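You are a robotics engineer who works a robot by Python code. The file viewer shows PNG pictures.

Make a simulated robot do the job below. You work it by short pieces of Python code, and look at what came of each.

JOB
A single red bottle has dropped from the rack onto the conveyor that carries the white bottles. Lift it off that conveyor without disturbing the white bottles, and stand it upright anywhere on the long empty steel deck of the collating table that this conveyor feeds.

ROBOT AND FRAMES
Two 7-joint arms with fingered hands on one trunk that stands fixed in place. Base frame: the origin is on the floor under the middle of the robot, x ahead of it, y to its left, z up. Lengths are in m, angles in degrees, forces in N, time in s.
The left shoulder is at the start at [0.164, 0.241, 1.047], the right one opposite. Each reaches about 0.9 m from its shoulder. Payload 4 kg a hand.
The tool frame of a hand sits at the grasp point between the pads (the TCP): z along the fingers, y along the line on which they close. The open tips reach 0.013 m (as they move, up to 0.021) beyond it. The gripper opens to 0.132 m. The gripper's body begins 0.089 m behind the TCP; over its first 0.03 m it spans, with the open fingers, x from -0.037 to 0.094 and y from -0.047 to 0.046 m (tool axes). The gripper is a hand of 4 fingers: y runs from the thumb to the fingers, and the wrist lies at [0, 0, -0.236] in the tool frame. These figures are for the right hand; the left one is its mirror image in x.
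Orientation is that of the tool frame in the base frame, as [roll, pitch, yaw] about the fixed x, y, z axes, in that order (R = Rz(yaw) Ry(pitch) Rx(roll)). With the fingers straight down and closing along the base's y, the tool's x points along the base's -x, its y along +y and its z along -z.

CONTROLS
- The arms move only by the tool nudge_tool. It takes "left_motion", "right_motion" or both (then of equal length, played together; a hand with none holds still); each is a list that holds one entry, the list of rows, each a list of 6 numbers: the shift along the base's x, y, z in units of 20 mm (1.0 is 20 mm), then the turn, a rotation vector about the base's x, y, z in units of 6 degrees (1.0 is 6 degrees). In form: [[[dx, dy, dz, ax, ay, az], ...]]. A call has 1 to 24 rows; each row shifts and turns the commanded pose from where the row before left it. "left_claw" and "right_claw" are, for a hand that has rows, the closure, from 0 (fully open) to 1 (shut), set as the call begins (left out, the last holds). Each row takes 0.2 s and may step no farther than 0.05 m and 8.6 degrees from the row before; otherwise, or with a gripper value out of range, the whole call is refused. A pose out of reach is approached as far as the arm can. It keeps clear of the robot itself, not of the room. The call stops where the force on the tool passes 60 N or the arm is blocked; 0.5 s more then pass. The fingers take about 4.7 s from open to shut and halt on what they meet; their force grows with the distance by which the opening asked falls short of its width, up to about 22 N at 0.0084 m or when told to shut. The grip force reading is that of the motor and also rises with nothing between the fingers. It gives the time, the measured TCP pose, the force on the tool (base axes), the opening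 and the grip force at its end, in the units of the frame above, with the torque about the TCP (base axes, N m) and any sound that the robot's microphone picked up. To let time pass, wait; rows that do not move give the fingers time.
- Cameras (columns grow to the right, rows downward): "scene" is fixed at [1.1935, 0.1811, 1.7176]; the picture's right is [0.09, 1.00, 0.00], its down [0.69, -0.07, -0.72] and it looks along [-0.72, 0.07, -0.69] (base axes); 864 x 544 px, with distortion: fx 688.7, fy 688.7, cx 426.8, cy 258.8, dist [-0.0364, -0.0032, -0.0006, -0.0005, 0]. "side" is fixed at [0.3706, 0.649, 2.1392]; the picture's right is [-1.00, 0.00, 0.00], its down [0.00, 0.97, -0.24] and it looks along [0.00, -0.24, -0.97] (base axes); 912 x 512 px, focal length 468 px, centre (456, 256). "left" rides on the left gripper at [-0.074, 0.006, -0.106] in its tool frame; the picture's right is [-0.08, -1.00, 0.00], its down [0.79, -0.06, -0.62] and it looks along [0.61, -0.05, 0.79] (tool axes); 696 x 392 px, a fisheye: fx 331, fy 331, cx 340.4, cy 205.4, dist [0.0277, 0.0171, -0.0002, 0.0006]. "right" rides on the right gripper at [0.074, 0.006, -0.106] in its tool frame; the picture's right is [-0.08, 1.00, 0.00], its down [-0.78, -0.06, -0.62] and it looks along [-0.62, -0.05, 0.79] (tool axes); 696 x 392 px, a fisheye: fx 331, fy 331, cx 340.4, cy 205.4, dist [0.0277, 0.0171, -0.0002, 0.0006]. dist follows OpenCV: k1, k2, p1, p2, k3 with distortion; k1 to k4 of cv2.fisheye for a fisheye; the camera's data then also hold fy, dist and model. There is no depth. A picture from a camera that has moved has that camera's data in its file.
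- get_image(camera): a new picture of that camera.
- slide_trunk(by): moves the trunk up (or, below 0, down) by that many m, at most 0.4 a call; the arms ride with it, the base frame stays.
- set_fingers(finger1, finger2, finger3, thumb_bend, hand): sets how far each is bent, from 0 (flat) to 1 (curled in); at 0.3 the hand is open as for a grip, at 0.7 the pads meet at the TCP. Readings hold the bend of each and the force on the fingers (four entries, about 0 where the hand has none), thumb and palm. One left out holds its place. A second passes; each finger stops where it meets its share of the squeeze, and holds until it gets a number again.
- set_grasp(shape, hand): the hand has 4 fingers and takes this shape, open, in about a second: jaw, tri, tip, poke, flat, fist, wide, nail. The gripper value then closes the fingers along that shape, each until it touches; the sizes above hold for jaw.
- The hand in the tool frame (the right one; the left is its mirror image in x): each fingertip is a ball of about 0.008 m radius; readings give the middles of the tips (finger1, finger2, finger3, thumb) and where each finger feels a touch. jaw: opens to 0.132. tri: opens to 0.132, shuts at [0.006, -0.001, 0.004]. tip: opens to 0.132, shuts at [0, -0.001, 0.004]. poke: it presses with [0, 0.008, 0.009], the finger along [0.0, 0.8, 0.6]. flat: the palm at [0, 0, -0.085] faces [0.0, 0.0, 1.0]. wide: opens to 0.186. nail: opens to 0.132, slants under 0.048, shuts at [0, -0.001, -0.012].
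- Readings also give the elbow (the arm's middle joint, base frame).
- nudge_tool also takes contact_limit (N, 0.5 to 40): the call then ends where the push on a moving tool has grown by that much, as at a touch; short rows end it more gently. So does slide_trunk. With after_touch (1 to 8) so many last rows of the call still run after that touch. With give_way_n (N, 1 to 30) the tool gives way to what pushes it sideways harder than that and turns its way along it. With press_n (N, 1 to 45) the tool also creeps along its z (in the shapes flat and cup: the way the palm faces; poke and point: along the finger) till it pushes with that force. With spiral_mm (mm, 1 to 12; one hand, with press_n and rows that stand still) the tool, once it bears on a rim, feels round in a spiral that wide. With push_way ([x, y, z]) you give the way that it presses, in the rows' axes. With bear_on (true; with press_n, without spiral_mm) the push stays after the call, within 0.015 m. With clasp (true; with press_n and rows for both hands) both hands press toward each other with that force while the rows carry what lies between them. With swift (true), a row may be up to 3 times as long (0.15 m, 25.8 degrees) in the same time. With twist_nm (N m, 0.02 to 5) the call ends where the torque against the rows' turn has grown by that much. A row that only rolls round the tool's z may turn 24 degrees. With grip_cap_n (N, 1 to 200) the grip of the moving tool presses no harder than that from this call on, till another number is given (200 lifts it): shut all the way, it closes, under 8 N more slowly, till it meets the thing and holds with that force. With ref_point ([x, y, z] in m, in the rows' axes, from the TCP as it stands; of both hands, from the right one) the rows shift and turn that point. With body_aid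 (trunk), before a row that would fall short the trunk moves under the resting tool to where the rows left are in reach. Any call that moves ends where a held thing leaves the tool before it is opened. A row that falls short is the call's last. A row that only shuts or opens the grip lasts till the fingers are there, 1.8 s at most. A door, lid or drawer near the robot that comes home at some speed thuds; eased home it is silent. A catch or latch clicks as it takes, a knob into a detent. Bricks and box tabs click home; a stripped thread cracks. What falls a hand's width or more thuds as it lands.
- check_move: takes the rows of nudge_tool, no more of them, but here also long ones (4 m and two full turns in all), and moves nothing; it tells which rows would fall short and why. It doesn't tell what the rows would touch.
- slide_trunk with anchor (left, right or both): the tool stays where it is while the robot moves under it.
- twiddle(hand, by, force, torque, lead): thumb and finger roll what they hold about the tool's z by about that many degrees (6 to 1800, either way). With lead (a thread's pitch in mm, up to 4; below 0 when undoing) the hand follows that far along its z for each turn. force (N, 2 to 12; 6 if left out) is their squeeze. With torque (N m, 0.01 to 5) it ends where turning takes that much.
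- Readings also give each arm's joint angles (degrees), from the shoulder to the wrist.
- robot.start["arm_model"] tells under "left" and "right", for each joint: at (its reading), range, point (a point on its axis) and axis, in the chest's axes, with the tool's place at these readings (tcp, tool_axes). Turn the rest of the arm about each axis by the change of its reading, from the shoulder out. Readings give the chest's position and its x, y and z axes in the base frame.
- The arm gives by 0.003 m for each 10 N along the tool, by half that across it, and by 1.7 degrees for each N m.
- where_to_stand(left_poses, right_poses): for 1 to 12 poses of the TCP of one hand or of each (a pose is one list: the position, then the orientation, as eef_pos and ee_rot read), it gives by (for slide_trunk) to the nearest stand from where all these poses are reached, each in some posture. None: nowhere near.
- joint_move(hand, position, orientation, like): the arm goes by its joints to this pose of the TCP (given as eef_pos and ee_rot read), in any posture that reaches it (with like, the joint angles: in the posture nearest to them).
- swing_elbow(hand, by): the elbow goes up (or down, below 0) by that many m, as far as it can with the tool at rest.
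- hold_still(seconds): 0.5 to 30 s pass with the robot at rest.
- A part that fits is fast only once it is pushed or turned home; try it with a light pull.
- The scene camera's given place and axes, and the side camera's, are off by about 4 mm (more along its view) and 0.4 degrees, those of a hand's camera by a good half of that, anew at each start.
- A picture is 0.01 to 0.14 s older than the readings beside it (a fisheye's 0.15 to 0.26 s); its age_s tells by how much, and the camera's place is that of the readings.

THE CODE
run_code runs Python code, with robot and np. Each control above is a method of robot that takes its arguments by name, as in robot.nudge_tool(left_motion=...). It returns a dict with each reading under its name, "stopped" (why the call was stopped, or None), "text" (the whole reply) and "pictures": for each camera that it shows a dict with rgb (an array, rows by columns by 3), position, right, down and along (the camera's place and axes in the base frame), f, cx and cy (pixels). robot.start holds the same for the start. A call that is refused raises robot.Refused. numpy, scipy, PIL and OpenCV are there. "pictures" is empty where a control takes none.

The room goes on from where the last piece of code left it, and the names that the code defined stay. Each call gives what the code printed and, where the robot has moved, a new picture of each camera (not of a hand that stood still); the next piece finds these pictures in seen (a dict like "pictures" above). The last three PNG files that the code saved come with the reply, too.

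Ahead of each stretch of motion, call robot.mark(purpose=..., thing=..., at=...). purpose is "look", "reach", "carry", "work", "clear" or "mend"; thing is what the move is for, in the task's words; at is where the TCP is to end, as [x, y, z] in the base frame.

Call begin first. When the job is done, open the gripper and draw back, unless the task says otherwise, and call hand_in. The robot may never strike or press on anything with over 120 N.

Request:
begin()

```text
The code runs in /workdir/runs/start0.
time: 0.0
left_eef_pos: [0.4539, 0.47, 1.19]
left_ee_rot: [180.0, 0.1, 180.0]
left_force: [0.4, -0.6, -0.2]
left_ft_torque: [-0.01, 0.02, 0.0]
left_grip_width: 0.1317
left_grasp_force: 0.0
left_shape: jaw
left_bend: [0.3, 0.3, 0.3, 0.3]
left_finger forces: [0.0, 0.0, 0.1, 0.1, 0.1, 0.0]
left_fingertips: [[-0.0232, 0.0738, 0.0055], [-0.0001, 0.0742, 0.0054], [0.0236, 0.0739, 0.0045], [0.0001, -0.0762, 0.0032]]
left_joint angles: [169.6, -14.9, -89.6, 84.7, 38.8, -105.7, 12.8]
left_elbow: [0.3708, 0.1818, 1.3164]
right_eef_pos: [0.4525, 0.0891, 1.2083]
right_ee_rot: [180.0, 0.0, 180.0]
right_force: [0.5, 0.7, 1.2]
right_ft_torque: [0.01, 0.02, 0.02]
right_grip_width: 0.1317
right_grasp_force: 0.0
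right_shape: jaw
right_bend: [0.3, 0.3, 0.3, 0.3]
right_finger forces: [0.0, 0.1, 0.1, 0.0, 0.0, 0.0]
right_fingertips: [[0.0234, 0.0748, 0.0043], [0.0001, 0.0739, 0.0045], [-0.0225, 0.0741, 0.005], [0.0002, -0.0744, 0.0041]]
right_joint angles: [169.6, -3.1, 92.0, 64.2, -39.7, -109.0, -12.7]
right_elbow: [0.3701, -0.1921, 1.3197]
trunk travel left (down, up): [-0.067, 0.284]
chest position: [0.1462, -0.0007, 1.0561]
chest axes: [[0.8941, 0.0, -0.4478], [0.0, 1.0, 0.0], [0.4478, 0.0, 0.8941]]
at 0 s; pictures: scene, right, left, side
```

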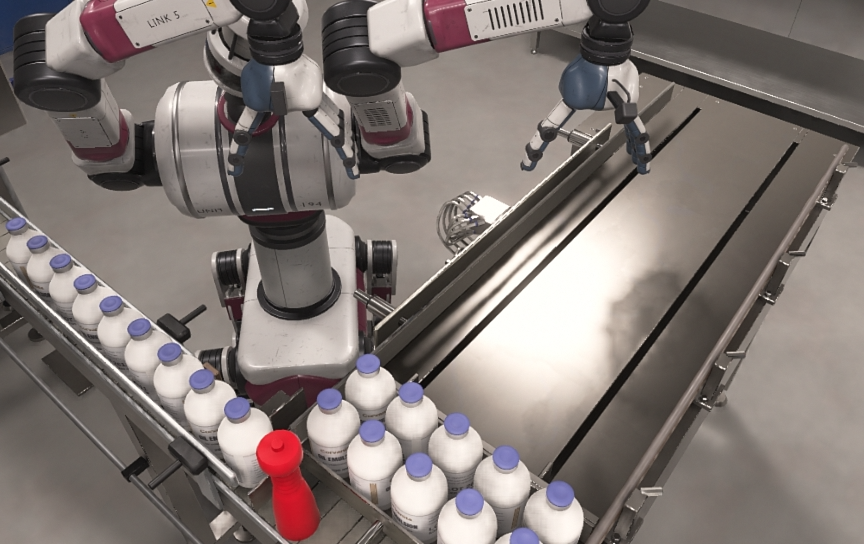

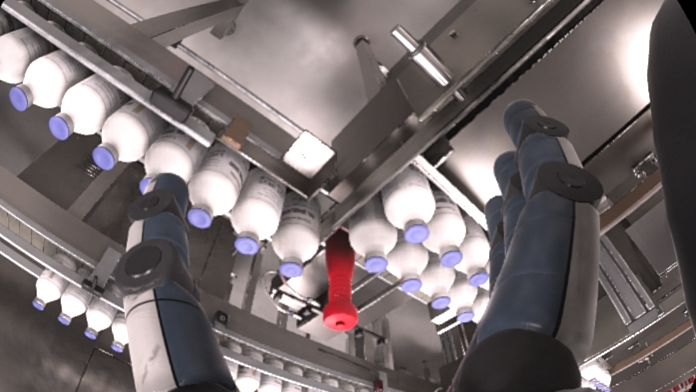

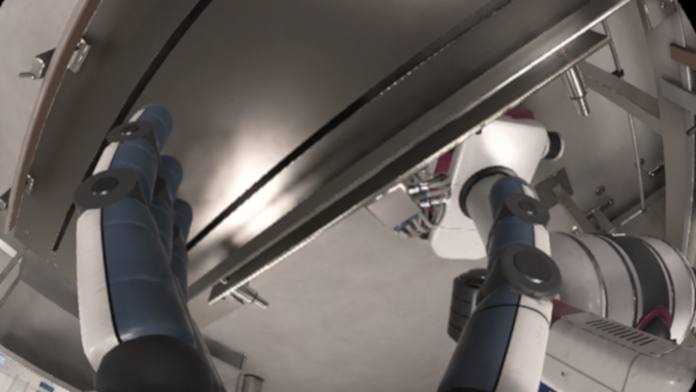

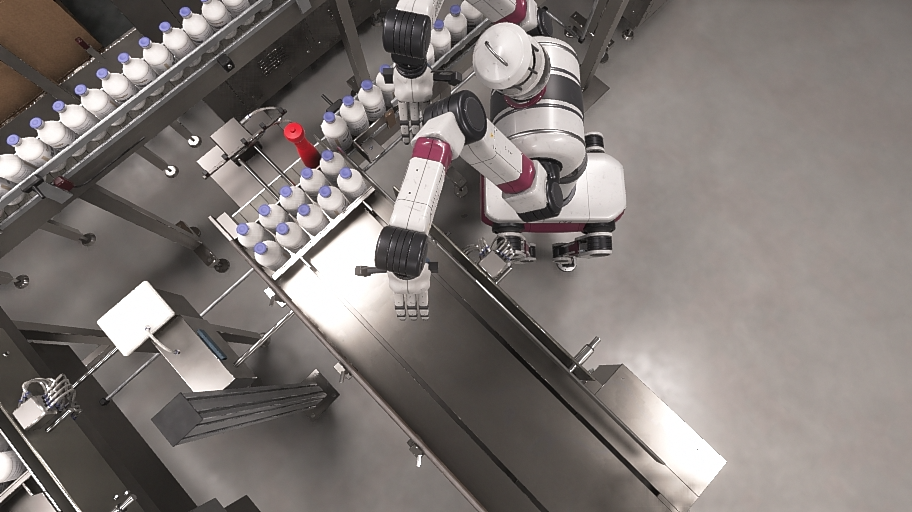

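```python
import cv2, numpy as np
from PIL import Image
S=robot.start
print(S.keys())
for k,p in S['pictures'].items():
    print(k,{a:(b if a!='rgb' else b.shape) for a,b in p.items()})
print(S['arm_model'])
def crop(p,x0,y0,x1,y1,s,name):
    im=Image.fromarray(p['rgb'][y0:y1,x0:x1]).resize(((x1-x0)*s,(y1-y0)*s),Image.LANCZOS); im.save(name)
P=S['pictures']
crop(P['scene'],200,370,400,544,5,'a.png')
crop(P['side'],240,90,400,230,6,'b.png')
crop(P['right'],260,190,420,350,6,'c.png')
```

```text
dict_keys(['stopped', 'text', 'time', 'left_eef_pos', 'left_ee_rot', 'left_force', 'left_ft_torque', 'left_grip_width', 'left_grasp_force', 'left_shape', 'left_bend', 'left_finger forces', 'left_fingertips', 'left_joint angles', 'left_elbow', 'right_eef_pos', 'right_ee_rot', 'right_force', 'right_ft_torque', 'right_grip_width', 'right_grasp_force', 'right_shape', 'right_bend', 'right_finger forces', 'right_fingertips', 'right_joint angles', 'right_elbow', 'trunk travel left (down, up)', 'chest position', 'chest axes', 'pictures', 'arm_model'])
scene {'position': array([1.1935, 0.1811, 1.7176]), 'right': array([0.0946, 0.9955, 0.    ]), 'down': array([ 0.686 , -0.0652, -0.7247]), 'along': array([-0.7214,  0.0686, -0.6891]), 'f': 688.7, 'cx': 426.8, 'cy': 258.8, 'fy': 688.7, 'dist': array([-0.0364, -0.0032, -0.0006, -0.0005,  0.    ]), 'model': 'radial', 'age_s': 0.092, 'rgb': (544, 864, 3)}
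right {'position': array([0.3789, 0.0944, 1.3156]), 'right': array([ 7.70e-02,  9.97e-01, -3.00e-04]), 'down': array([ 0.7838, -0.0604,  0.618 ]), 'along': array([ 0.6161, -0.0478, -0.7862]), 'f': 331.0, 'cx': 340.4, 'cy': 205.4, 'fy': 331.0, 'dist': array([ 0.0277,  0.0171, -0.0002,  0.0006]), 'model': 'fisheye', 'age_s': 0.194, 'rgb': (392, 696, 3)}
left {'position': array([0.5268, 0.4757, 1.2942]), 'right': array([ 0.0784, -0.9969,  0.    ]), 'down': array([-0.785 , -0.0617,  0.6165]), 'along': array([-0.6146, -0.0483, -0.7874]), 'f': 331.0, 'cx': 340.4, 'cy': 205.4, 'fy': 331.0, 'dist': array([ 0.0277,  0.0171, -0.0002,  0.0006]), 'model': 'fisheye', 'age_s': 0.214, 'rgb': (392, 696, 3)}
side {'position': array([0.3706, 0.649 , 2.1392]), 'right': array([-1.e+00,  2.e-04,  0.e+00]), 'down': array([ 1.000e-04,  9.711e-01, -2.388e-01]), 'along': array([ 0.    , -0.2388, -0.9711]), 'f': 468.1, 'cx': 456.0, 'cy': 256.0, 'age_s': 0.082, 'rgb': (512, 912, 3)}
{'left': {'at': [169.6, -14.88, -89.58, 84.75, 38.83, -105.66, 12.8], 'range': [[-66.0, 170.0], [-23.0, 147.0], [-147.0, 147.0], [2.0, 144.0], [-164.0, 164.0], [-115.0, 115.0], [-172.0, 172.0]], 'point': [[0.02, 0.1702, 0.0], [0.02, 0.2412, 0.0], [0.038, 0.2148, 0.0979], [0.0815, 0.1825, 0.3339], [0.0937, 0.2672, 0.3962], [0.1086, 0.4695, 0.4688], [0.1333, 0.4695, 0.4196]], 'axis': [[0.0, -1.0, 0.0], [-0.9836, 0.0, 0.1806], [-0.1745, 0.2567, -0.9506], [-0.9832, 0.0071, 0.1824], [-0.0693, -0.9389, -0.3371], [0.8718, -0.2213, 0.437], [-0.4482, -0.0004, 0.8939]], 'slides': [False, False, False, False, False, False, False], 'tcp': [0.2146, 0.4695, 0.2575], 'tool_axes': [[-0.8939, -0.0002, -0.4482], [-0.0003, 1.0, 0.0002], [0.4482, 0.0004, -0.8939]]}, 'right': {'at': [169.6, -3.14, 91.98, 64.21, -39.67, -109.03, -12.65], 'range':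 [[-66.0, 170.0], [-23.0, 147.0], [-147.0, 147.0], [2.0, 144.0], [-164.0, 164.0], [-115.0, 115.0], [-172.0, 172.0]], 'point': [[0.02, -0.1702, 0.0], [0.02, -0.2412, 0.0], [0.0386, -0.2356, 0.1011], [0.0806, -0.1921, 0.3356], [0.09, -0.1103, 0.4021], [0.0984, 0.0884, 0.4849], [0.1231, 0.0884, 0.4358]], 'axis': [[0.0, -1.0, 0.0], [0.9836, 0.0, -0.1806], [0.1803, 0.0547, 0.9821], [-0.9826, -0.0345, 0.1823], [0.039, 0.9223, 0.3845], [0.8722, -0.2192, 0.4373], [0.4482, 0.0002, -0.8939]], 'slides': [False, False, False, False, False, False, False], 'tcp': [0.2044, 0.0884, 0.2737], 'tool_axes': [[-0.8939, 0.0001, -0.4482], [0.0, 1.0, 0.0002], [0.4482, 0.0002, -0.8939]]}}
at 0 s; pictures: a.png, b.png, c.png
```

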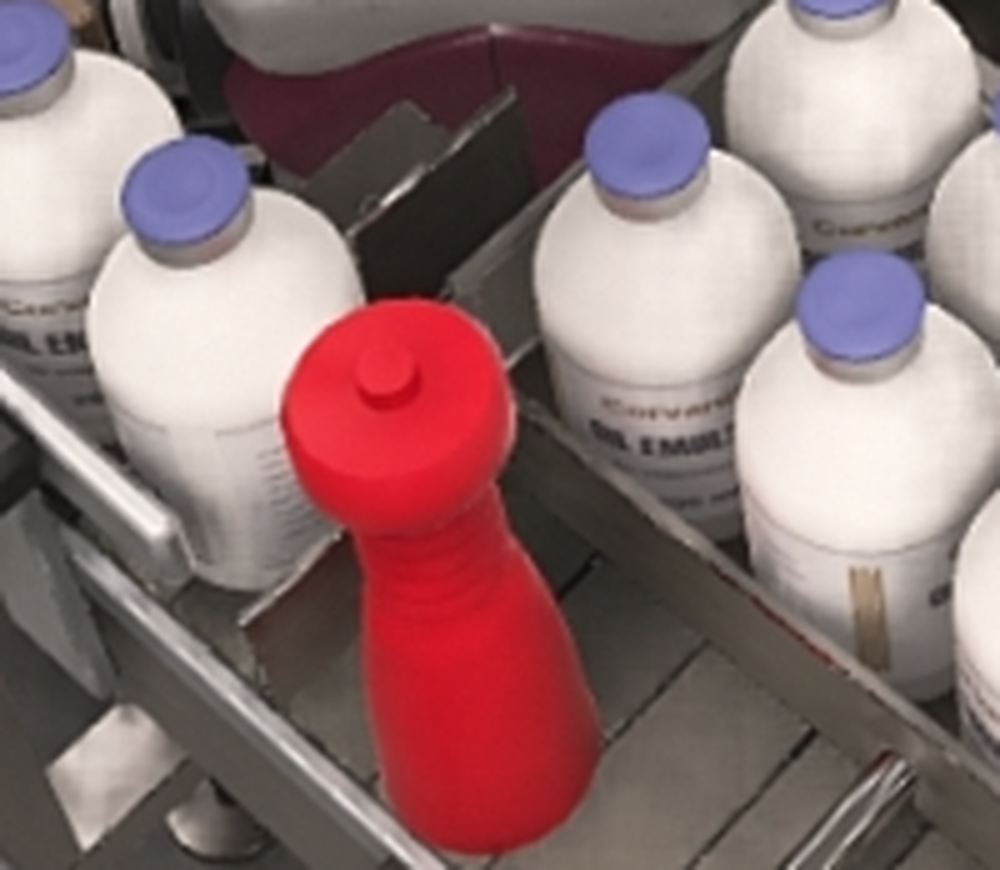

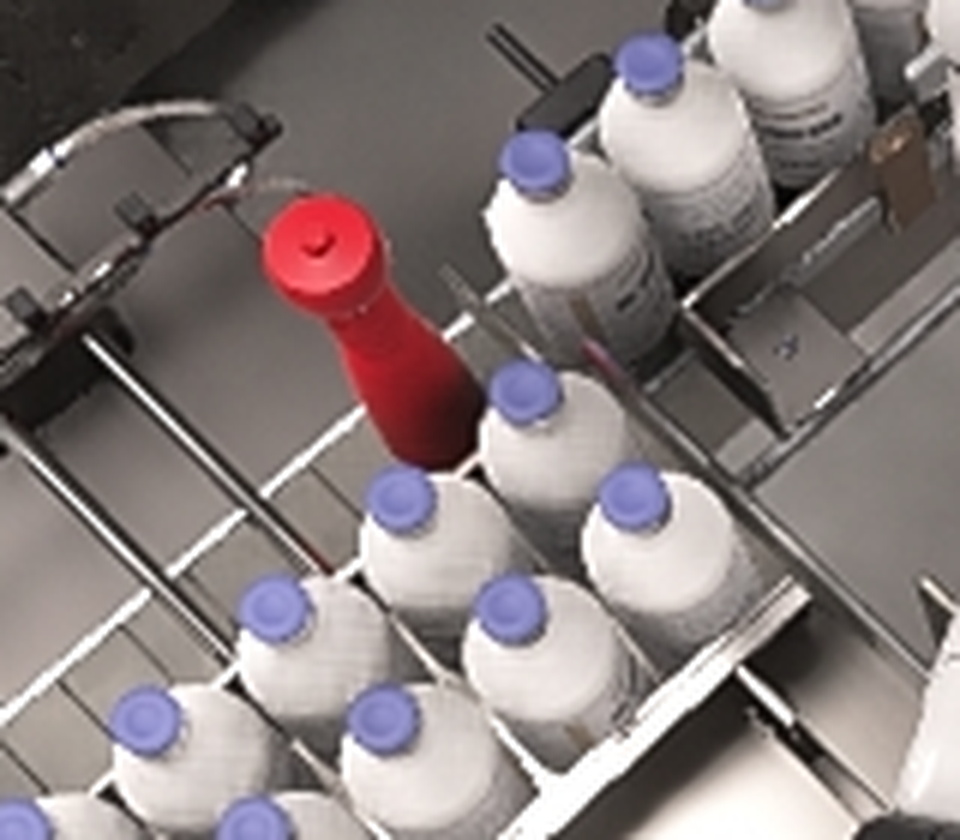

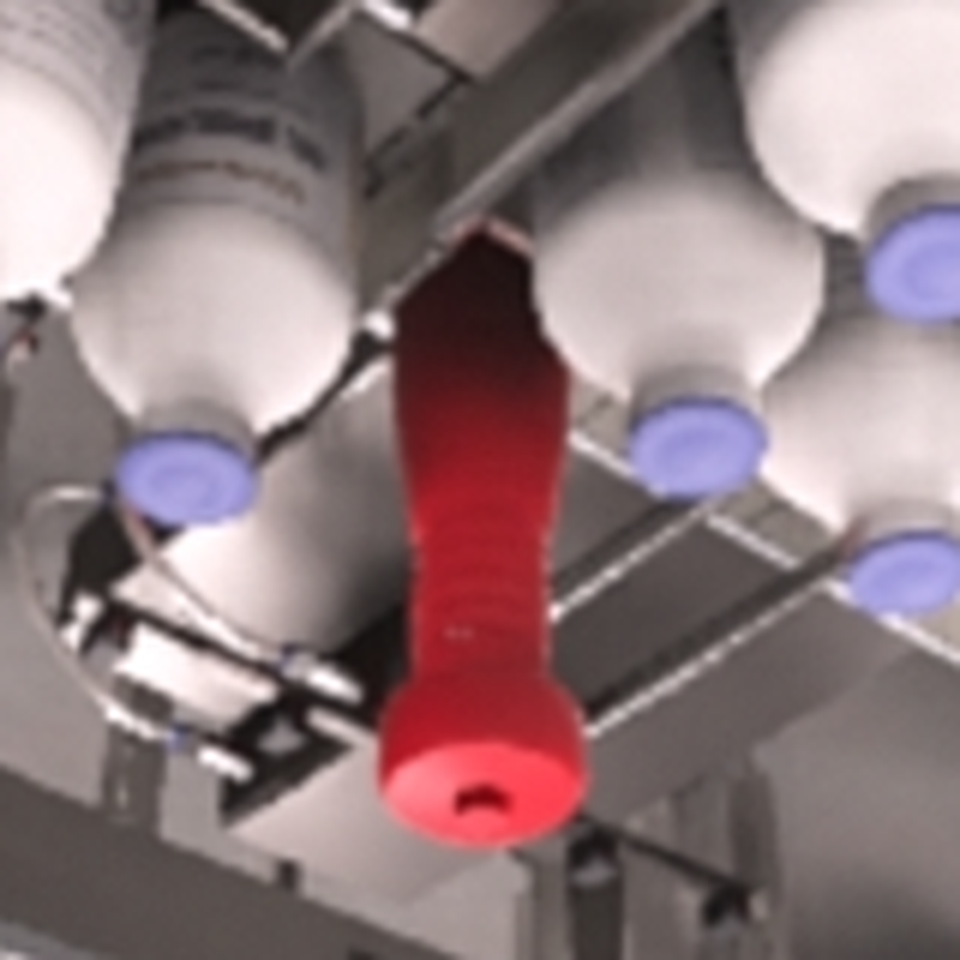

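```python
def ray(p,u,v):
    K=np.array([[p['f'],0,p['cx']],[0,p.get('fy',p['f']),p['cy']],[0,0,1.]])
    pt=np.array([[[u,v]]],float)
    if p.get('model')=='fisheye': n=cv2.fisheye.undistortPoints(pt,K,np.array(p['dist'],float))[0,0]
    elif 'dist' in p: n=cv2.undistortPoints(pt,K,np.array(p['dist'],float))[0,0]
    else: n=np.array([(u-p['cx'])/p['f'],(v-p['cy'])/p['f']])
    d=n[0]*p['right']+n[1]*p['down']+p['along']
    return np.array(p['position']),d/np.linalg.norm(d)
def proj(p,X):
    X=np.atleast_2d(np.array(X,float))-p['position']
    c=np.stack([X@p['right'],X@p['down'],X@p['along']],1)
    K=np.array([[p['f'],0,p['cx']],[0,p.get('fy',p['f']),p['cy']],[0,0,1.]])
    if p.get('model')=='fisheye': return cv2.fisheye.projectPoints(c[:,None,:],np.zeros(3),np.zeros(3),K,np.array(p['dist'],float))[0][:,0]
    return cv2.projectPoints(c,np.zeros(3),np.zeros(3),K,np.array(p.get('dist',np.zeros(5)),float))[0][:,0]
def tri(obs):
    A=np.zeros((3,3));b=np.zeros(3);R=[]
    for p,u,v in obs:
        o,d=ray(p,u,v);M=np.eye(3)-np.outer(d,d);A+=M;b+=M@o;R.append((o,M))
    X=np.linalg.solve(A,b)
    return X.round(4),[round(float(np.linalg.norm(M@(X-o))),4) for o,M in R]
def onz(p,u,v,z):
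    o,d=ray(p,u,v);return (o+d*(z-o[2])/d[2]).round(4)
sc=lambda x,y:(P['scene'],200+(x+.5)/5-.5,370+(y+.5)/5-.5)
si=lambda x,y:(P['side'],240+(x+.5)/6-.5,90+(y+.5)/6-.5)
ri=lambda x,y:(P['right'],260+(x+.5)/6-.5,190+(y+.5)/6-.5)
print('nub',tri([sc(386,367),si(316,237),ri(483,815)]))
print('cap top',tri([sc(393,387),si(320,245),ri(484,793)]))
print('w conv',tri([sc(185,185),si(533,158),ri(185,480)]))
print('w1',tri([sc(648,141),si(524,390),ri(698,450)]))
print('w2',tri([sc(862,300),si(399,496),ri(908,577)]))
crop(P['scene'],340,60,864,544,2,'a.png')
crop(P['side'],190,130,740,512,2,'b.png')
crop(P['left'],0,0,696,392,2,'c.png')
```

```text
nub (array([0.7838, 0.0597, 1.0705]), [0.0014, 0.0027, 0.003])
cap top (array([0.7845, 0.0599, 1.0639]), [0.0014, 0.0029, 0.0029])
w conv (array([7.0580e-01, 5.0000e-04, 1.0311e+00]), [0.0008, 0.0032, 0.0025])
w1 (array([0.7028, 0.1115, 1.0319]), [0.0017, 0.0032, 0.004])
w2 (array([0.752 , 0.1607, 1.0329]), [0.0017, 0.0031, 0.004])
at 0 s; pictures: a.png, b.png, c.png
```

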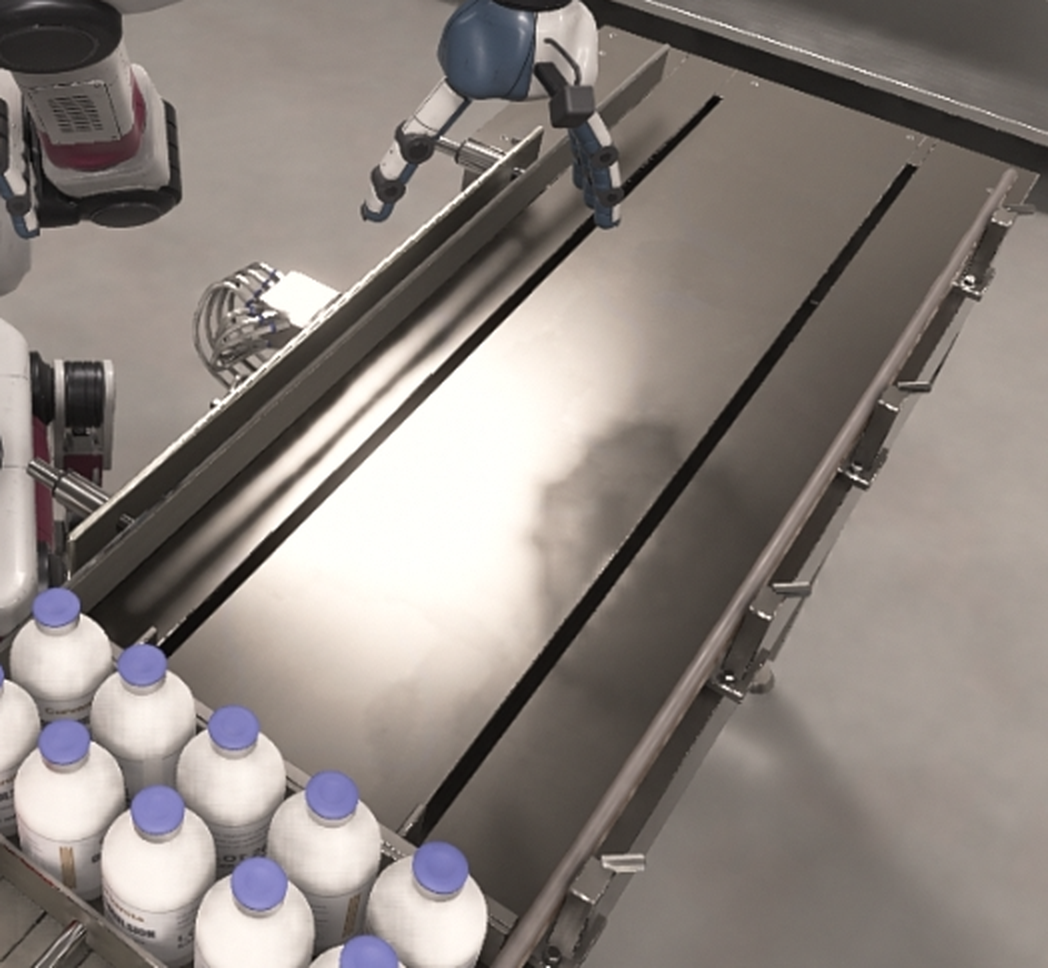

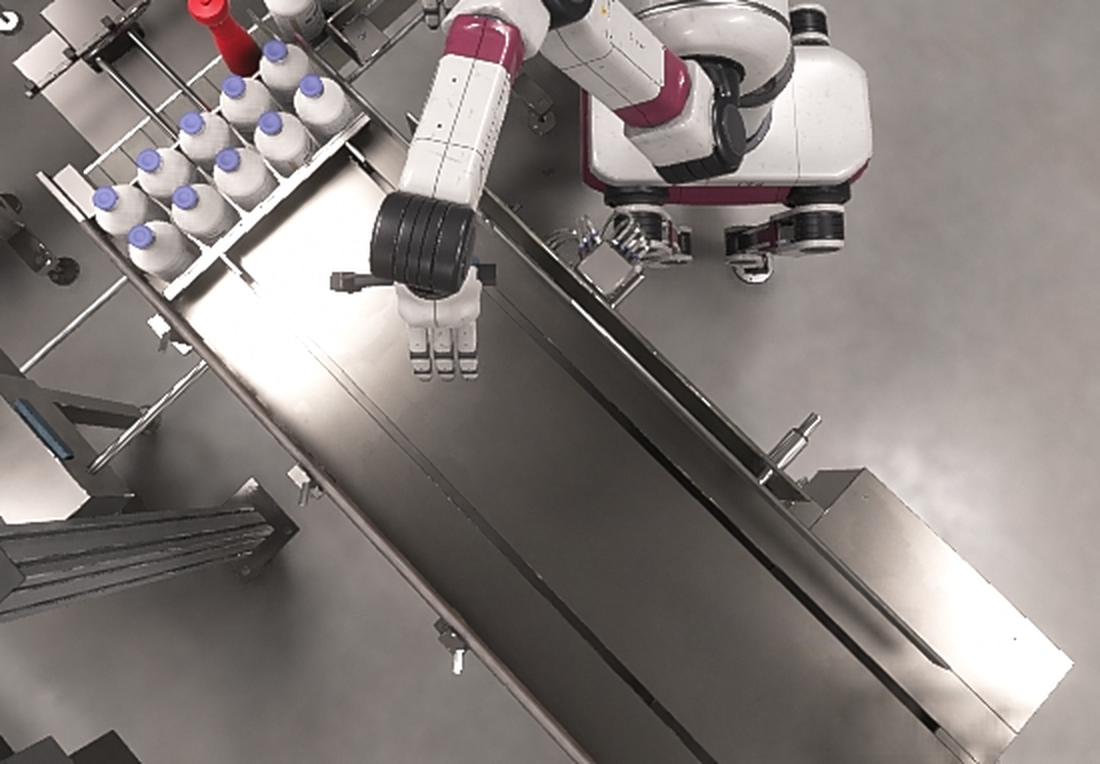

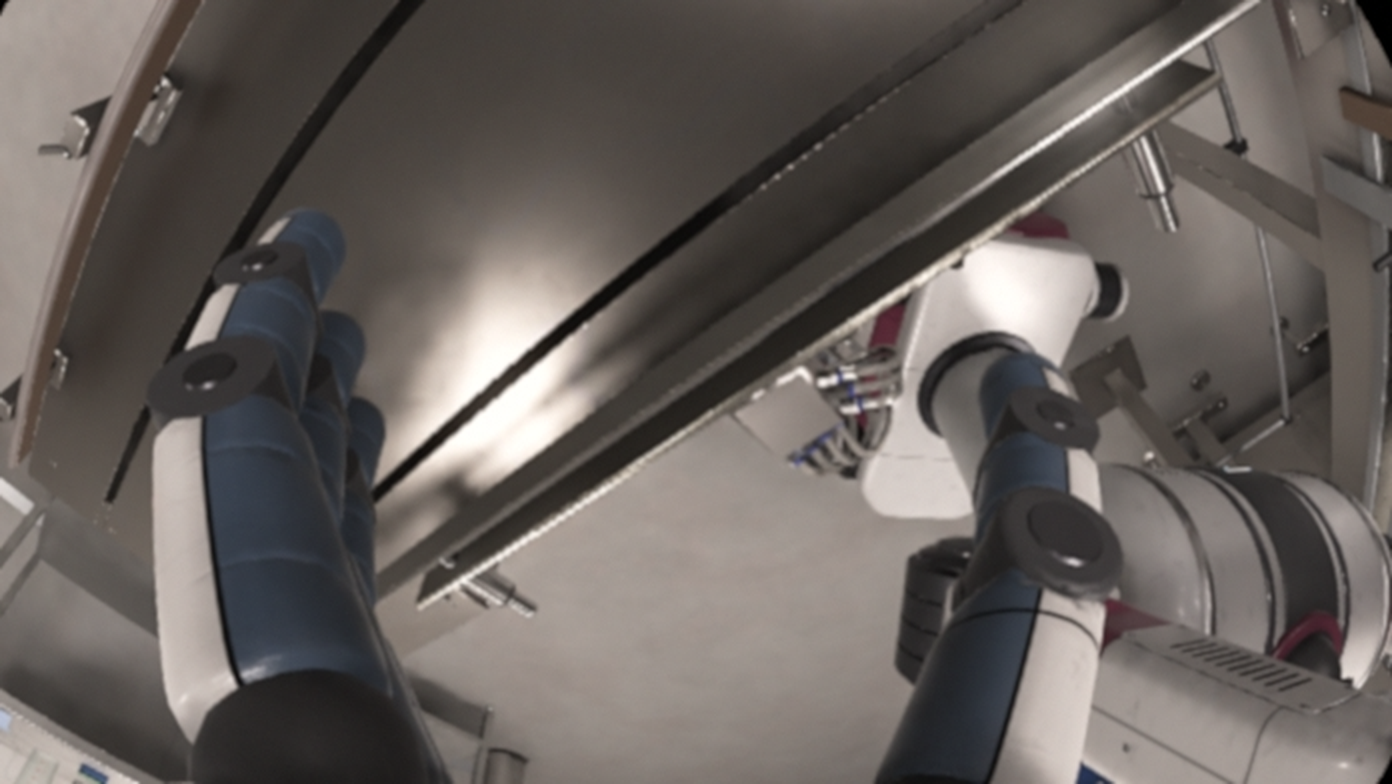

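```python
sc2=lambda x,y:(P['scene'],340+(x+.5)/2-.5,60+(y+.5)/2-.5)
si2=lambda x,y:(P['side'],190+(x+.5)/2-.5,130+(y+.5)/2-.5)
le2=lambda x,y:(P['left'],(x+.5)/2-.5,(y+.5)/2-.5)
print('slot1 end',tri([sc2(716,97),si2(937,731)]))
print('slot2 end',tri([sc2(912,167),le2(108,500)]))
print('rail corner',tri([sc2(72,538),le2(1218,75),si2(408,115)]))
print('rail corner2',tri([sc2(541,128),le2(418,605),si2(811,501)]))
# ortho views
def ortho(p,z,x0=0.2,x1=1.05,y0=-0.15,y1=0.85,res=0.001):
    xs=np.arange(x1,x0,-res);ys=np.arange(y1,y0,-res)
    X,Y=np.meshgrid(xs,ys,indexing='ij')
    uv=proj(p,np.stack([X.ravel(),Y.ravel(),np.full(X.size,z)],1)).reshape(*X.shape,2).astype(np.float32)
    return cv2.remap(p['rgb'],uv[...,0],uv[...,1],cv2.INTER_LINEAR)
for z in [0.86,0.87,0.88,0.89,0.9,0.91]:
    out=[]
    for pts in ([sc2(170,648),sc2(400,412),sc2(716,97)],[si2(600,397),si2(937,731)],[le2(385,488),le2(660,262),le2(1000,8)],[sc2(425,822),sc2(700,455),sc2(912,167)],[si2(320,353),si2(650,700)],[le2(410,0),le2(260,205),le2(108,500)]):
        W=np.array([onz(*q,z) for q in pts]); a=np.polyfit(W[:,1],W[:,0],1); out.append((round(a[0],3),round(np.polyval(a,0.55),4)))
    print(z,out)
```

```text
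slot1 end (array([-0.1302,  0.9431,  0.8769]), [0.0039, 0.0039])
slot2 end (array([0.0547, 1.0773, 0.9049]), [0.0058, 0.0058])
rail corner (array([0.5364, 0.1684, 0.9587]), [0.0016, 0.003, 0.0019])
rail corner2 (array([0.0316, 0.6709, 0.9603]), [0.0072, 0.0074, 0.0002])
0.86 [(np.float64(-1.014), np.float64(0.2507)), (np.float64(-0.999), np.float64(0.2653)), (np.float64(-1.001), np.float64(0.2508)), (np.float64(-1.01), np.float64(0.5781)), (np.float64(-1.002), np.float64(0.5881)), (np.float64(-1.005), np.float64(0.5992))]
0.87 [(np.float64(-1.014), np.float64(0.2574)), (np.float64(-1.0), np.float64(0.2669)), (np.float64(-1.001), np.float64(0.2555)), (np.float64(-1.01), np.float64(0.5809)), (np.float64(-1.002), np.float64(0.5871)), (np.float64(-1.004), np.float64(0.5958))]
0.88 [(np.float64(-1.014), np.float64(0.264)), (np.float64(-0.999), np.float64(0.2684)), (np.float64(-1.001), np.float64(0.2601)), (np.float64(-1.01), np.float64(0.5837)), (np.float64(-1.002), np.float64(0.5863)), (np.float64(-1.005), np.float64(0.5924))]
0.89 [(np.float64(-1.014), np.float64(0.2706)), (np.float64(-1.0), np.float64(0.2701)), (np.float64(-1.001), np.float64(0.2647)), (np.float64(-1.01), np.float64(0.5865)), (np.float64(-1.002), np.float64(0.5853)), (np.float64(-1.005), np.float64(0.589))]
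0.9 [(np.float64(-1.014), np.float64(0.2773)), (np.float64(-1.0), np.float64(0.2717)), (np.float64(-1.001), np.float64(0.2694)), (np.float64(-1.01), np.float64(0.5894)), (np.float64(-1.002), np.float64(0.5844)), (np.float64(-1.005), np.float64(0.5858))]
0.91 [(np.float64(-1.014), np.float64(0.2839)), (np.float64(-0.999), np.float64(0.2733)), (np.float64(-1.001), np.float64(0.274)), (np.float64(-1.01), np.float64(0.5922)), (np.float64(-1.002), np.float64(0.5834)), (np.float64(-1.005), np.float64(0.5822))]
at 0 s; pictures: none, as the robot has not moved
```

```python
def redmask(p):
    r=p['rgb'].astype(float)
    return ((r[...,0]>1.7*r[...,1])&(r[...,0]>1.5*r[...,2])&(r[...,0]>45))
from scipy.ndimage import map_coordinates
th=np.linspace(0,2*np.pi,72)
def prof(p,c,zs):
    m=cv2.GaussianBlur(redmask(p).astype(np.float32),(0,0),0.7);out=[]
    for z in zs:
        best=0
        for r in np.arange(0.002,0.04,0.0005):
            uv=proj(p,np.stack([c[0]+r*np.cos(th),c[1]+r*np.sin(th),np.full(72,z)],1))
            if (map_coordinates(m,[uv[:,1],uv[:,0]],order=1)>0.4).all(): best=r
            else: break
        out.append(round(best,4))
    return out
zs=np.arange(1.075,0.875,-0.005)
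cs=onz(*sc(393,387),1.064); cr=onz(*ri(484,793),1.064); cd=onz(*si(320,245),1.064)
print(cs,cr,cd)
for z,a,b,c in zip(zs,prof(P['scene'],cs,zs),prof(P['right'],cr,zs),prof(P['side'],cd,zs)): print(round(z,3),a,b,c)
print('bar',onz(*si2(172,297),0.95),onz(*si2(367,120),0.95))
for q in [(57,605),(143,663),(233,726),(332,793),(441,866),(64,740),(157,808),(259,881)]: print(onz(*sc2(*q),1.032))
from scipy.spatial.transform import Rotation as Rot
R0=Rot.from_euler('xyz',[180,0,180],degrees=True)
def ori(tilt,yaw): return Rot.from_euler('z',yaw,degrees=True)*Rot.from_euler('y',-tilt,degrees=True)*R0
for t in [0,10,20,25,30,40]:
    g=[0.784,0.06,1.047]+list(ori(t,25).as_euler('xyz',degrees=True))
    l=[0.775,0.06,1.22]+list(ori(t,25).as_euler('xyz',degrees=True))
    pl=[0.61,0.33,1.047]+list(ori(t,55).as_euler('xyz',degrees=True))
    print(t,ori(t,25).apply([0,0,1]).round(2),[robot.where_to_stand(right_poses=q)['text'] for q in ([g],[l],[pl])])
```

```text
[0.7861 0.0596 1.064 ] [0.784  0.0628 1.064 ] [0.7836 0.057  1.064 ]
1.075 0.015 0.006 0.018
1.07 0.0185 0.015 0.0215
1.065 0.0215 0.0215 0.024
1.06 0.0235 0.0245 0.025
1.055 0.024 0.0245 0.024
1.05 0.023 0.0235 0.0225
1.045 0.0225 0.0225 0.0215
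1.04 0.022 0.0215 0.0205
1.035 0.021 0.0185 0.02
1.03 0.0195 0.017 0.019
1.025 0.0185 0.0165 0.018
1.02 0.0175 0.0165 0.0165
1.015 0.0175 0.016 0.016
1.01 0.017 0.0155 0.016
1.005 0.0165 0.0155 0.0165
1.0 0.0165 0.0165 0.017
0.995 0.017 0.016 0.0175
0.99 0.0175 0.016 0.0185
0.985 0.018 0.0165 0.019
0.98 0.019 0.018 0.0195
0.975 0.02 0.0195 0.02
0.97 0.0205 0.0205 0.0195
0.965 0.0215 0.0215 0.02
0.96 0.0225 0.0215 0.0205
0.955 0.023 0.0215 0.0215
0.95 0.0235 0.022 0.022
0.945 0.024 0.022 0.0225
0.94 0.0245 0.022 0.023
0.935 0.0245 0.022 0.0235
0.93 0.0245 0.021 0.024
0.925 0.0245 0.0165 0.023
0.92 0.0245 0.0115 0.0205
0.915 0.0245 0.0065 0.0185
0.91 0.0245 0 0.0165
0.905 0.025 0 0.0145
0.9 0.025 0 0.0125
0.895 0.025 0 0.011
0.89 0.0245 0 0.0095
0.885 0.022 0 0.0085
0.88 0.02 0 0.007
bar [0.8367 0.4157 0.95  ] [0.5949 0.1716 0.95  ]
[0.6555 0.1588 1.032 ]
[0.7042 0.2089 1.032 ]
[0.7532 0.2572 1.032 ]
[0.8017 0.3067 1.032 ]
[0.8508 0.3571 1.032 ]
[0.7534 0.1595 1.032 ]
[0.8016 0.2089 1.032 ]
[0.8497 0.259  1.032 ]
0 [-0.  0. -1.] ['by: None', 'by: None', 'by: None']
10 [ 0.16  0.07 -0.98] ['by: None', 'by: None', 'by: None']
20 [ 0.31  0.14 -0.94] ['by: None', 'by: None', 'by: None']
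25 [ 0.38  0.18 -0.91] ['by: 0.0', 'by: None', 'by: None']
30 [ 0.45  0.21 -0.87] ['by: 0.0', 'by: None', 'by: None']
40 [ 0.58  0.27 -0.77] ['by: 0.0', 'by: None', 'by: None']
at 0 s; pictures: scene, side
```

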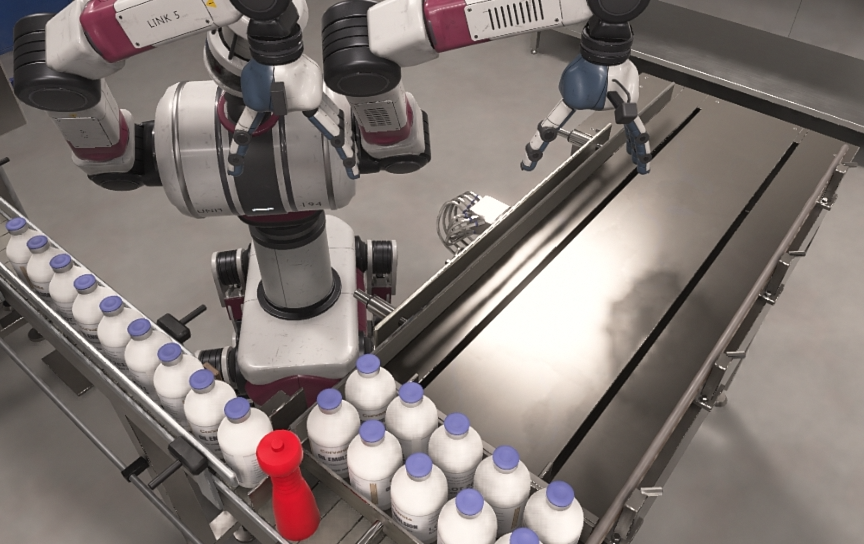

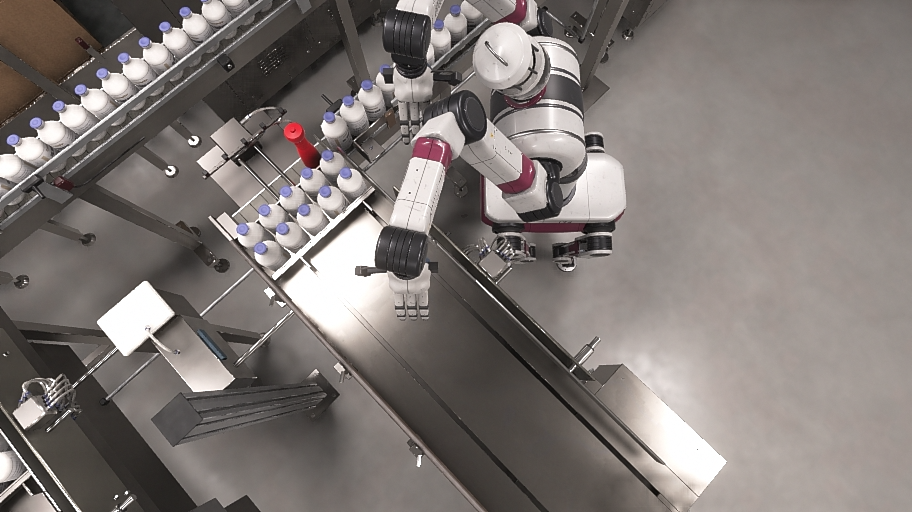

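```python
E=lambda t,y:[float(a) for a in ori(t,y).as_euler('xyz',degrees=True)]
for t in [40,45,50,60,70]:
    Q=[[0.784,0.06,1.047]+E(t,25),[0.784,0.06,1.047]+E(t,0),[0.78,0.06,1.21]+E(t,25),[0.7,0.2,1.21]+E(t,40),[0.62,0.30,1.047]+E(t,50),[0.65,0.33,1.047]+E(t,50)]
    print('R',t,[robot.where_to_stand(right_poses=[q])['text'] for q in Q])
for t in [10,20,30,40,50,60]:
    Q=[[0.784,0.06,1.047]+E(t,-16),[0.784,0.06,1.047]+E(t,0),[0.78,0.06,1.21]+E(t,-16),[0.7,0.2,1.21]+E(t,0),[0.62,0.36,1.047]+E(t,10)]
    print('L',t,[robot.where_to_stand(left_poses=[q])['text'] for q in Q])
```

```text
R 40 ['by: 0.0', 'by: 0.0', 'by: None', 'by: None', 'by: None', 'by: None']
R 45 ['by: 0.0', 'by: 0.0', 'by: 0.0', 'by: 0.0', 'by: 0.0', 'by: None']
R 50 ['by: 0.0', 'by: 0.0', 'by: 0.0', 'by: 0.0', 'by: 0.0', 'by: None']
R 60 ['by: 0.0', 'by: 0.0', 'by: 0.0', 'by: 0.0', 'by: 0.0', 'by: 0.0']
R 70 ['by: 0.0', 'by: 0.0', 'by: 0.0', 'by: 0.0', 'by: 0.0', 'by: 0.0']
L 10 ['by: None', 'by: None', 'by: None', 'by: None', 'by: 0.0']
L 20 ['by: 0.0', 'by: 0.0', 'by: None', 'by: 0.0', 'by: 0.0']
L 30 ['by: 0.0', 'by: 0.0', 'by: None', 'by: 0.0', 'by: 0.0']
L 40 ['by: 0.0', 'by: 0.0', 'by: 0.0', 'by: 0.0', 'by: 0.0']
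L 50 ['by: 0.0', 'by: 0.0', 'by: 0.0', 'by: 0.0', 'by: 0.0']
L 60 ['by: 0.0', 'by: 0.0', 'by: 0.0', 'by: 0.0', 'by: 0.0']
at 0 s; pictures: scene, side
```

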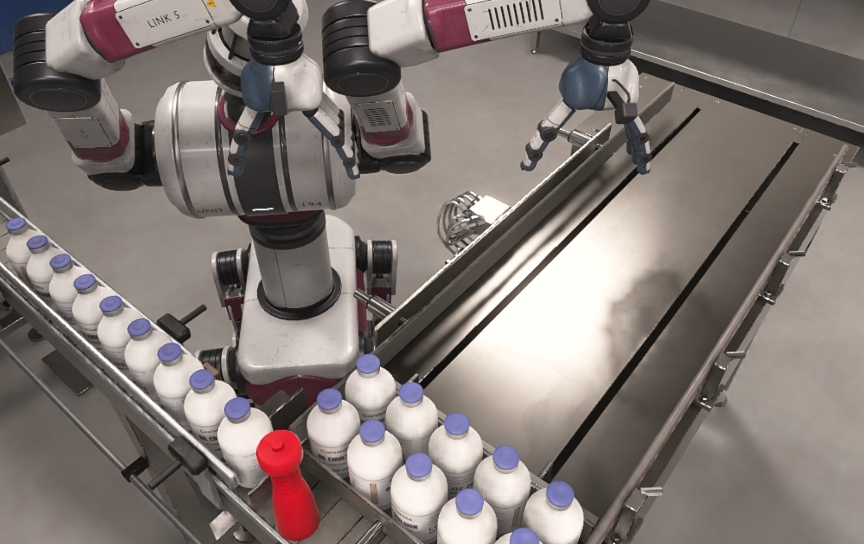

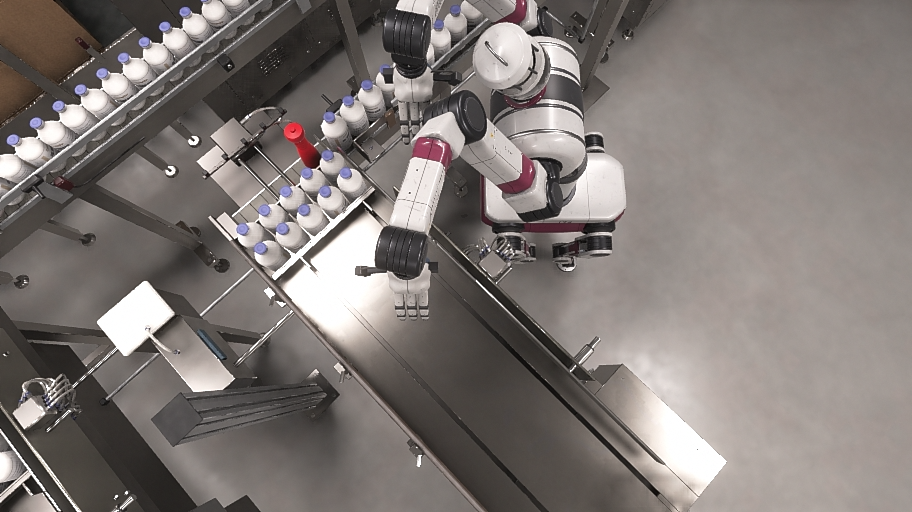

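```python
def rows_from(poses):
    rows=[]
    for (p0,r0),(p1,r1) in zip(poses[:-1],poses[1:]):
        rows.append([float(a) for a in np.r_[(np.array(p1)-np.array(p0))/0.02,(r1*r0.inv()).as_rotvec(degrees=True)/6]])
    return rows
def cur(r,h): return (np.array(r[h+'_eef_pos']),Rot.from_euler('xyz',r[h+'_ee_rot'],degrees=True))
for t,y in [(35,-16),(35,-30),(35,-45),(40,-16),(40,-30),(40,-45)]:
    W=[cur(S,'left'),([0.74,0.085,1.14],ori(t,y)),([0.778,0.063,1.055],ori(t,y)),([0.775,0.065,1.22],ori(t,y)),([0.62,0.37,1.22],ori(t,0)),([0.60,0.38,1.055],ori(t,0))]
    print('L',t,y,robot.check_move(left_motion=[rows_from(W)])['text'])
for t,y in [(50,0),(55,5)]:
    W=[cur(S,'right'),([0.73,0.06,1.13],ori(t,y)),([0.775,0.06,1.055],ori(t,y)),([0.775,0.06,1.22],ori(t,20)),([0.62,0.30,1.22],ori(t,50)),([0.62,0.30,1.055],ori(t,50))]
    print('R',t,y,robot.check_move(right_motion=[rows_from(W)])['text'])
```

```text
L 35 -16 left hand would fall short: row 1, 2, 3, 4, 5 (row 1: the arm would meet the robot's body; short by 0.47 m and 37.0 degrees; another posture of the arm reaches the last pose; with body_aid the robot looks for a place from which the rows are in reach)
left fingertips at the last pose, as now bent (base frame): [[0.621, 0.454, 1.064], [0.603, 0.454, 1.051], [0.584, 0.454, 1.038], [0.602, 0.304, 1.052]]
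L 35 -30 left hand would fall short: row 1, 2, 3, 4, 5 (row 1: the arm would meet the other arm; short by 0.47 m and 44.0 degrees; another posture of the arm reaches the last pose; with body_aid the robot looks for a place from which the rows are in reach)
left fingertips at the last pose, as now bent (base frame): [[0.621, 0.454, 1.064], [0.603, 0.454, 1.051], [0.584, 0.454, 1.038], [0.602, 0.304, 1.052]]
L 35 -45 left hand would fall short: row 1, 2, 3, 4, 5 (row 1: the arm would meet the other arm; short by 0.469 m and 55.0 degrees; another posture of the arm reaches the last pose; with body_aid the robot looks for a place from which the rows are in reach)
left fingertips at the last pose, as now bent (base frame): [[0.621, 0.454, 1.064], [0.603, 0.454, 1.051], [0.584, 0.454, 1.038], [0.602, 0.304, 1.052]]
L 40 -16 left hand would fall short: row 1, 2, 3, 4, 5 (row 1: the arm would meet the robot's body; short by 0.47 m and 42.0 degrees; another posture of the arm reaches the last pose; with body_aid the robot looks for a place from which the rows are in reach)
left fingertips at the last pose, as now bent (base frame): [[0.621, 0.454, 1.066], [0.603, 0.454, 1.051], [0.585, 0.454, 1.036], [0.602, 0.304, 1.052]]
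L 40 -30 left hand would fall short: row 1, 2, 3, 4, 5 (row 1: the arm would meet the other arm; short by 0.47 m and 49.0 degrees; another posture of the arm reaches the last pose; with body_aid the robot looks for a place from which the rows are in reach)
left fingertips at the last pose, as now bent (base frame): [[0.621, 0.454, 1.066], [0.603, 0.454, 1.051], [0.585, 0.454, 1.036], [0.602, 0.304, 1.052]]
L 40 -45 left hand would fall short: row 1, 2, 3, 4, 5 (row 1: the arm would meet the other arm; short by 0.469 m and 57.0 degrees; another posture of the arm reaches the last pose; with body_aid the robot looks for a place from which the rows are in reach)
left fingertips at the last pose, as now bent (base frame): [[0.621, 0.454, 1.066], [0.603, 0.454, 1.051], [0.585, 0.454, 1.036], [0.602, 0.304, 1.052]]
R 50 0 right hand would fall short: row 4 (row 4: the arm would meet the robot's body; short by 0.012 m and 1.0 degrees; another posture of the arm reaches the last pose; with body_aid the robot looks for a place from which the rows are in reach)
right fingertips at the last pose, as now bent (base frame): [[0.555, 0.339, 1.035], [0.565, 0.35, 1.052], [0.574, 0.361, 1.07], [0.679, 0.253, 1.053]]
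R 55 5 every row is in reach
right fingertips at the last pose, as now bent (base frame): [[0.557, 0.34, 1.034], [0.565, 0.35, 1.053], [0.574, 0.36, 1.072], [0.679, 0.254, 1.053]]
at 0 s; pictures: scene, side
```

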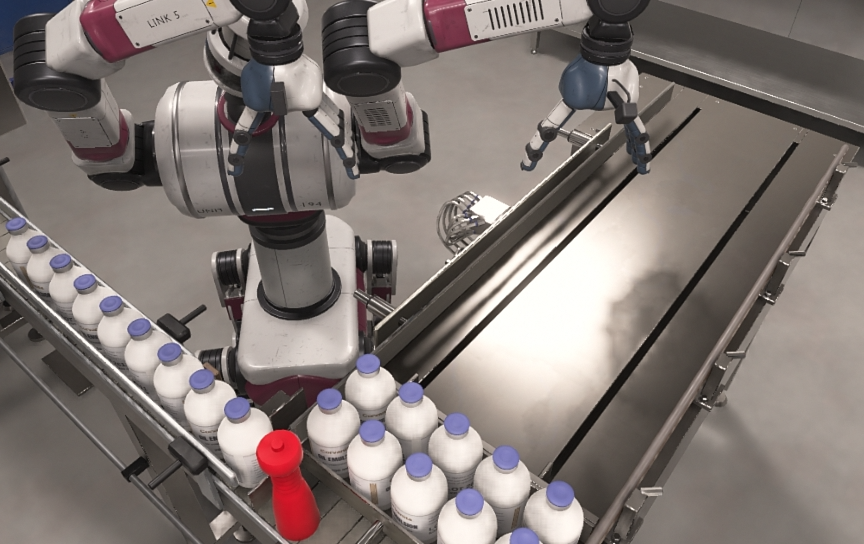

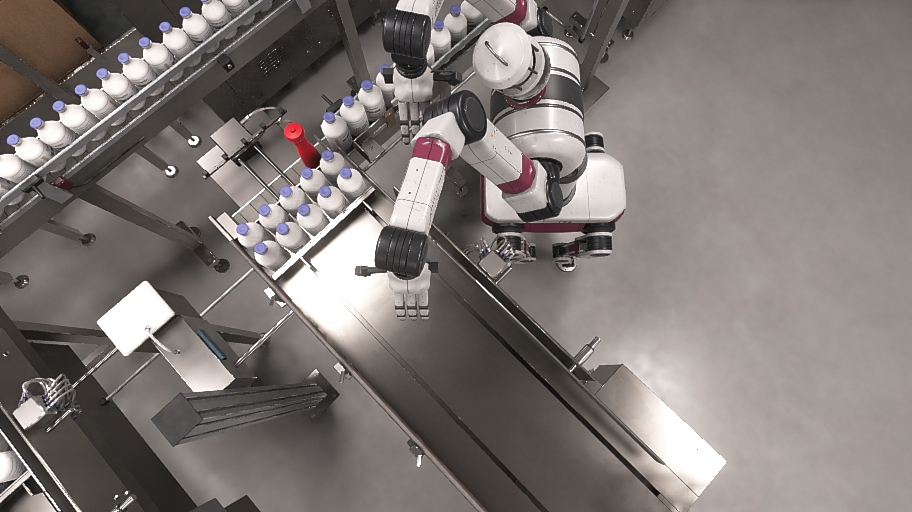

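```python
for t in [52,55]:
  for (px,py,yy) in [(0.61,0.32,50),(0.59,0.34,50),(0.59,0.34,60),(0.60,0.35,55),(0.57,0.36,60),(0.61,0.33,60),(0.61,0.33,70)]:
    W=[cur(S,'right'),([0.74,0.06,1.11],ori(t,0)),([0.775,0.06,1.048],ori(t,0)),([0.775,0.06,1.22],ori(t,5)),([0.70,0.20,1.23],ori(t,35)),([px,py,1.21],ori(t,yy)),([px,py,1.045],ori(t,yy)),([px-0.05,py-0.07,1.16],ori(t,yy))]
    print('R',t,px,py,yy,robot.check_move(right_motion=[rows_from(W)])['text'].split('\n')[0][:170])
p=P['scene'];im=p['rgb'][420:500,245:325].astype(float)
g=np.clip((im[...,0]-150)*2.6,0,255).astype(np.uint8)
Image.fromarray(g).resize((880,880),Image.BICUBIC).save('a.png')
crop(P['scene'],210,40,380,200,6,'b.png')
crop(P['side'],340,240,460,330,8,'c.png')
```

```text
R 52 0.61 0.32 50 right hand would fall short: row 5, 7 (row 5: the arm would meet the robot's body; short by 0.026 m and 3.0 degrees; the last pose is in reach with the trunk moved by 0.0
R 52 0.59 0.34 50 right hand would fall short: row 5, 6, 7 (row 5: the arm would meet the robot's body; short by 0.056 m and 5.0 degrees; the last pose is in reach with the trunk moved by 
R 52 0.59 0.34 60 right hand would fall short: row 5, 6, 7 (row 5: the arm would meet the robot's body; short by 0.034 m and 5.0 degrees; the last pose is in reach with the trunk moved by 
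R 52 0.6 0.35 55 right hand would fall short: row 5, 6, 7 (row 5: the arm would meet the robot's body; short by 0.068 m and 8.0 degrees; the last pose is in reach with the trunk moved by 
R 52 0.57 0.36 60 right hand would fall short: row 5, 6, 7 (row 5: the arm would meet the robot's body; short by 0.062 m and 8.0 degrees; the last pose is in reach with the trunk moved by 
R 52 0.61 0.33 60 right hand would fall short: row 5 (row 5: the arm would meet the robot's body; short by 0.029 m and 4.0 degrees; another posture of the arm reaches the last pose; with b
R 52 0.61 0.33 70 right hand would fall short: row 5 (row 5: the arm would meet the robot's body; short by 0.022 m and 5.0 degrees; another posture of the arm reaches the last pose; with b
R 55 0.61 0.32 50 right hand would fall short: row 7 (row 7: the arm would meet the other arm; short by 0.019 m and 0.0 degrees; the last pose is in reach with the trunk moved by 0.05 m; w
R 55 0.59 0.34 50 right hand would fall short: row 5, 6, 7 (row 5: the arm would meet the robot's body; short by 0.034 m and 3.0 degrees; the last pose is in reach with the trunk moved by 
R 55 0.59 0.34 60 right hand would fall short: row 5 (row 5: the arm would meet the robot's body; short by 0.011 m and 2.0 degrees; another posture of the arm reaches the last pose; with b
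R 55 0.6 0.35 55 right hand would fall short: row 5, 6, 7 (row 5: the arm would meet the robot's body; short by 0.045 m and 5.0 degrees; the last pose is in reach with the trunk moved by 
R 55 0.57 0.36 60 right hand would fall short: row 5, 6, 7 (row 5: the arm would meet the robot's body; short by 0.042 m and 5.0 degrees; the last pose is in reach with the trunk moved by 
R 55 0.61 0.33 60 every row is in reach
R 55 0.61 0.33 70 every row is in reach
at 0 s; pictures: scene, side, a.png, b.png, c.png
```

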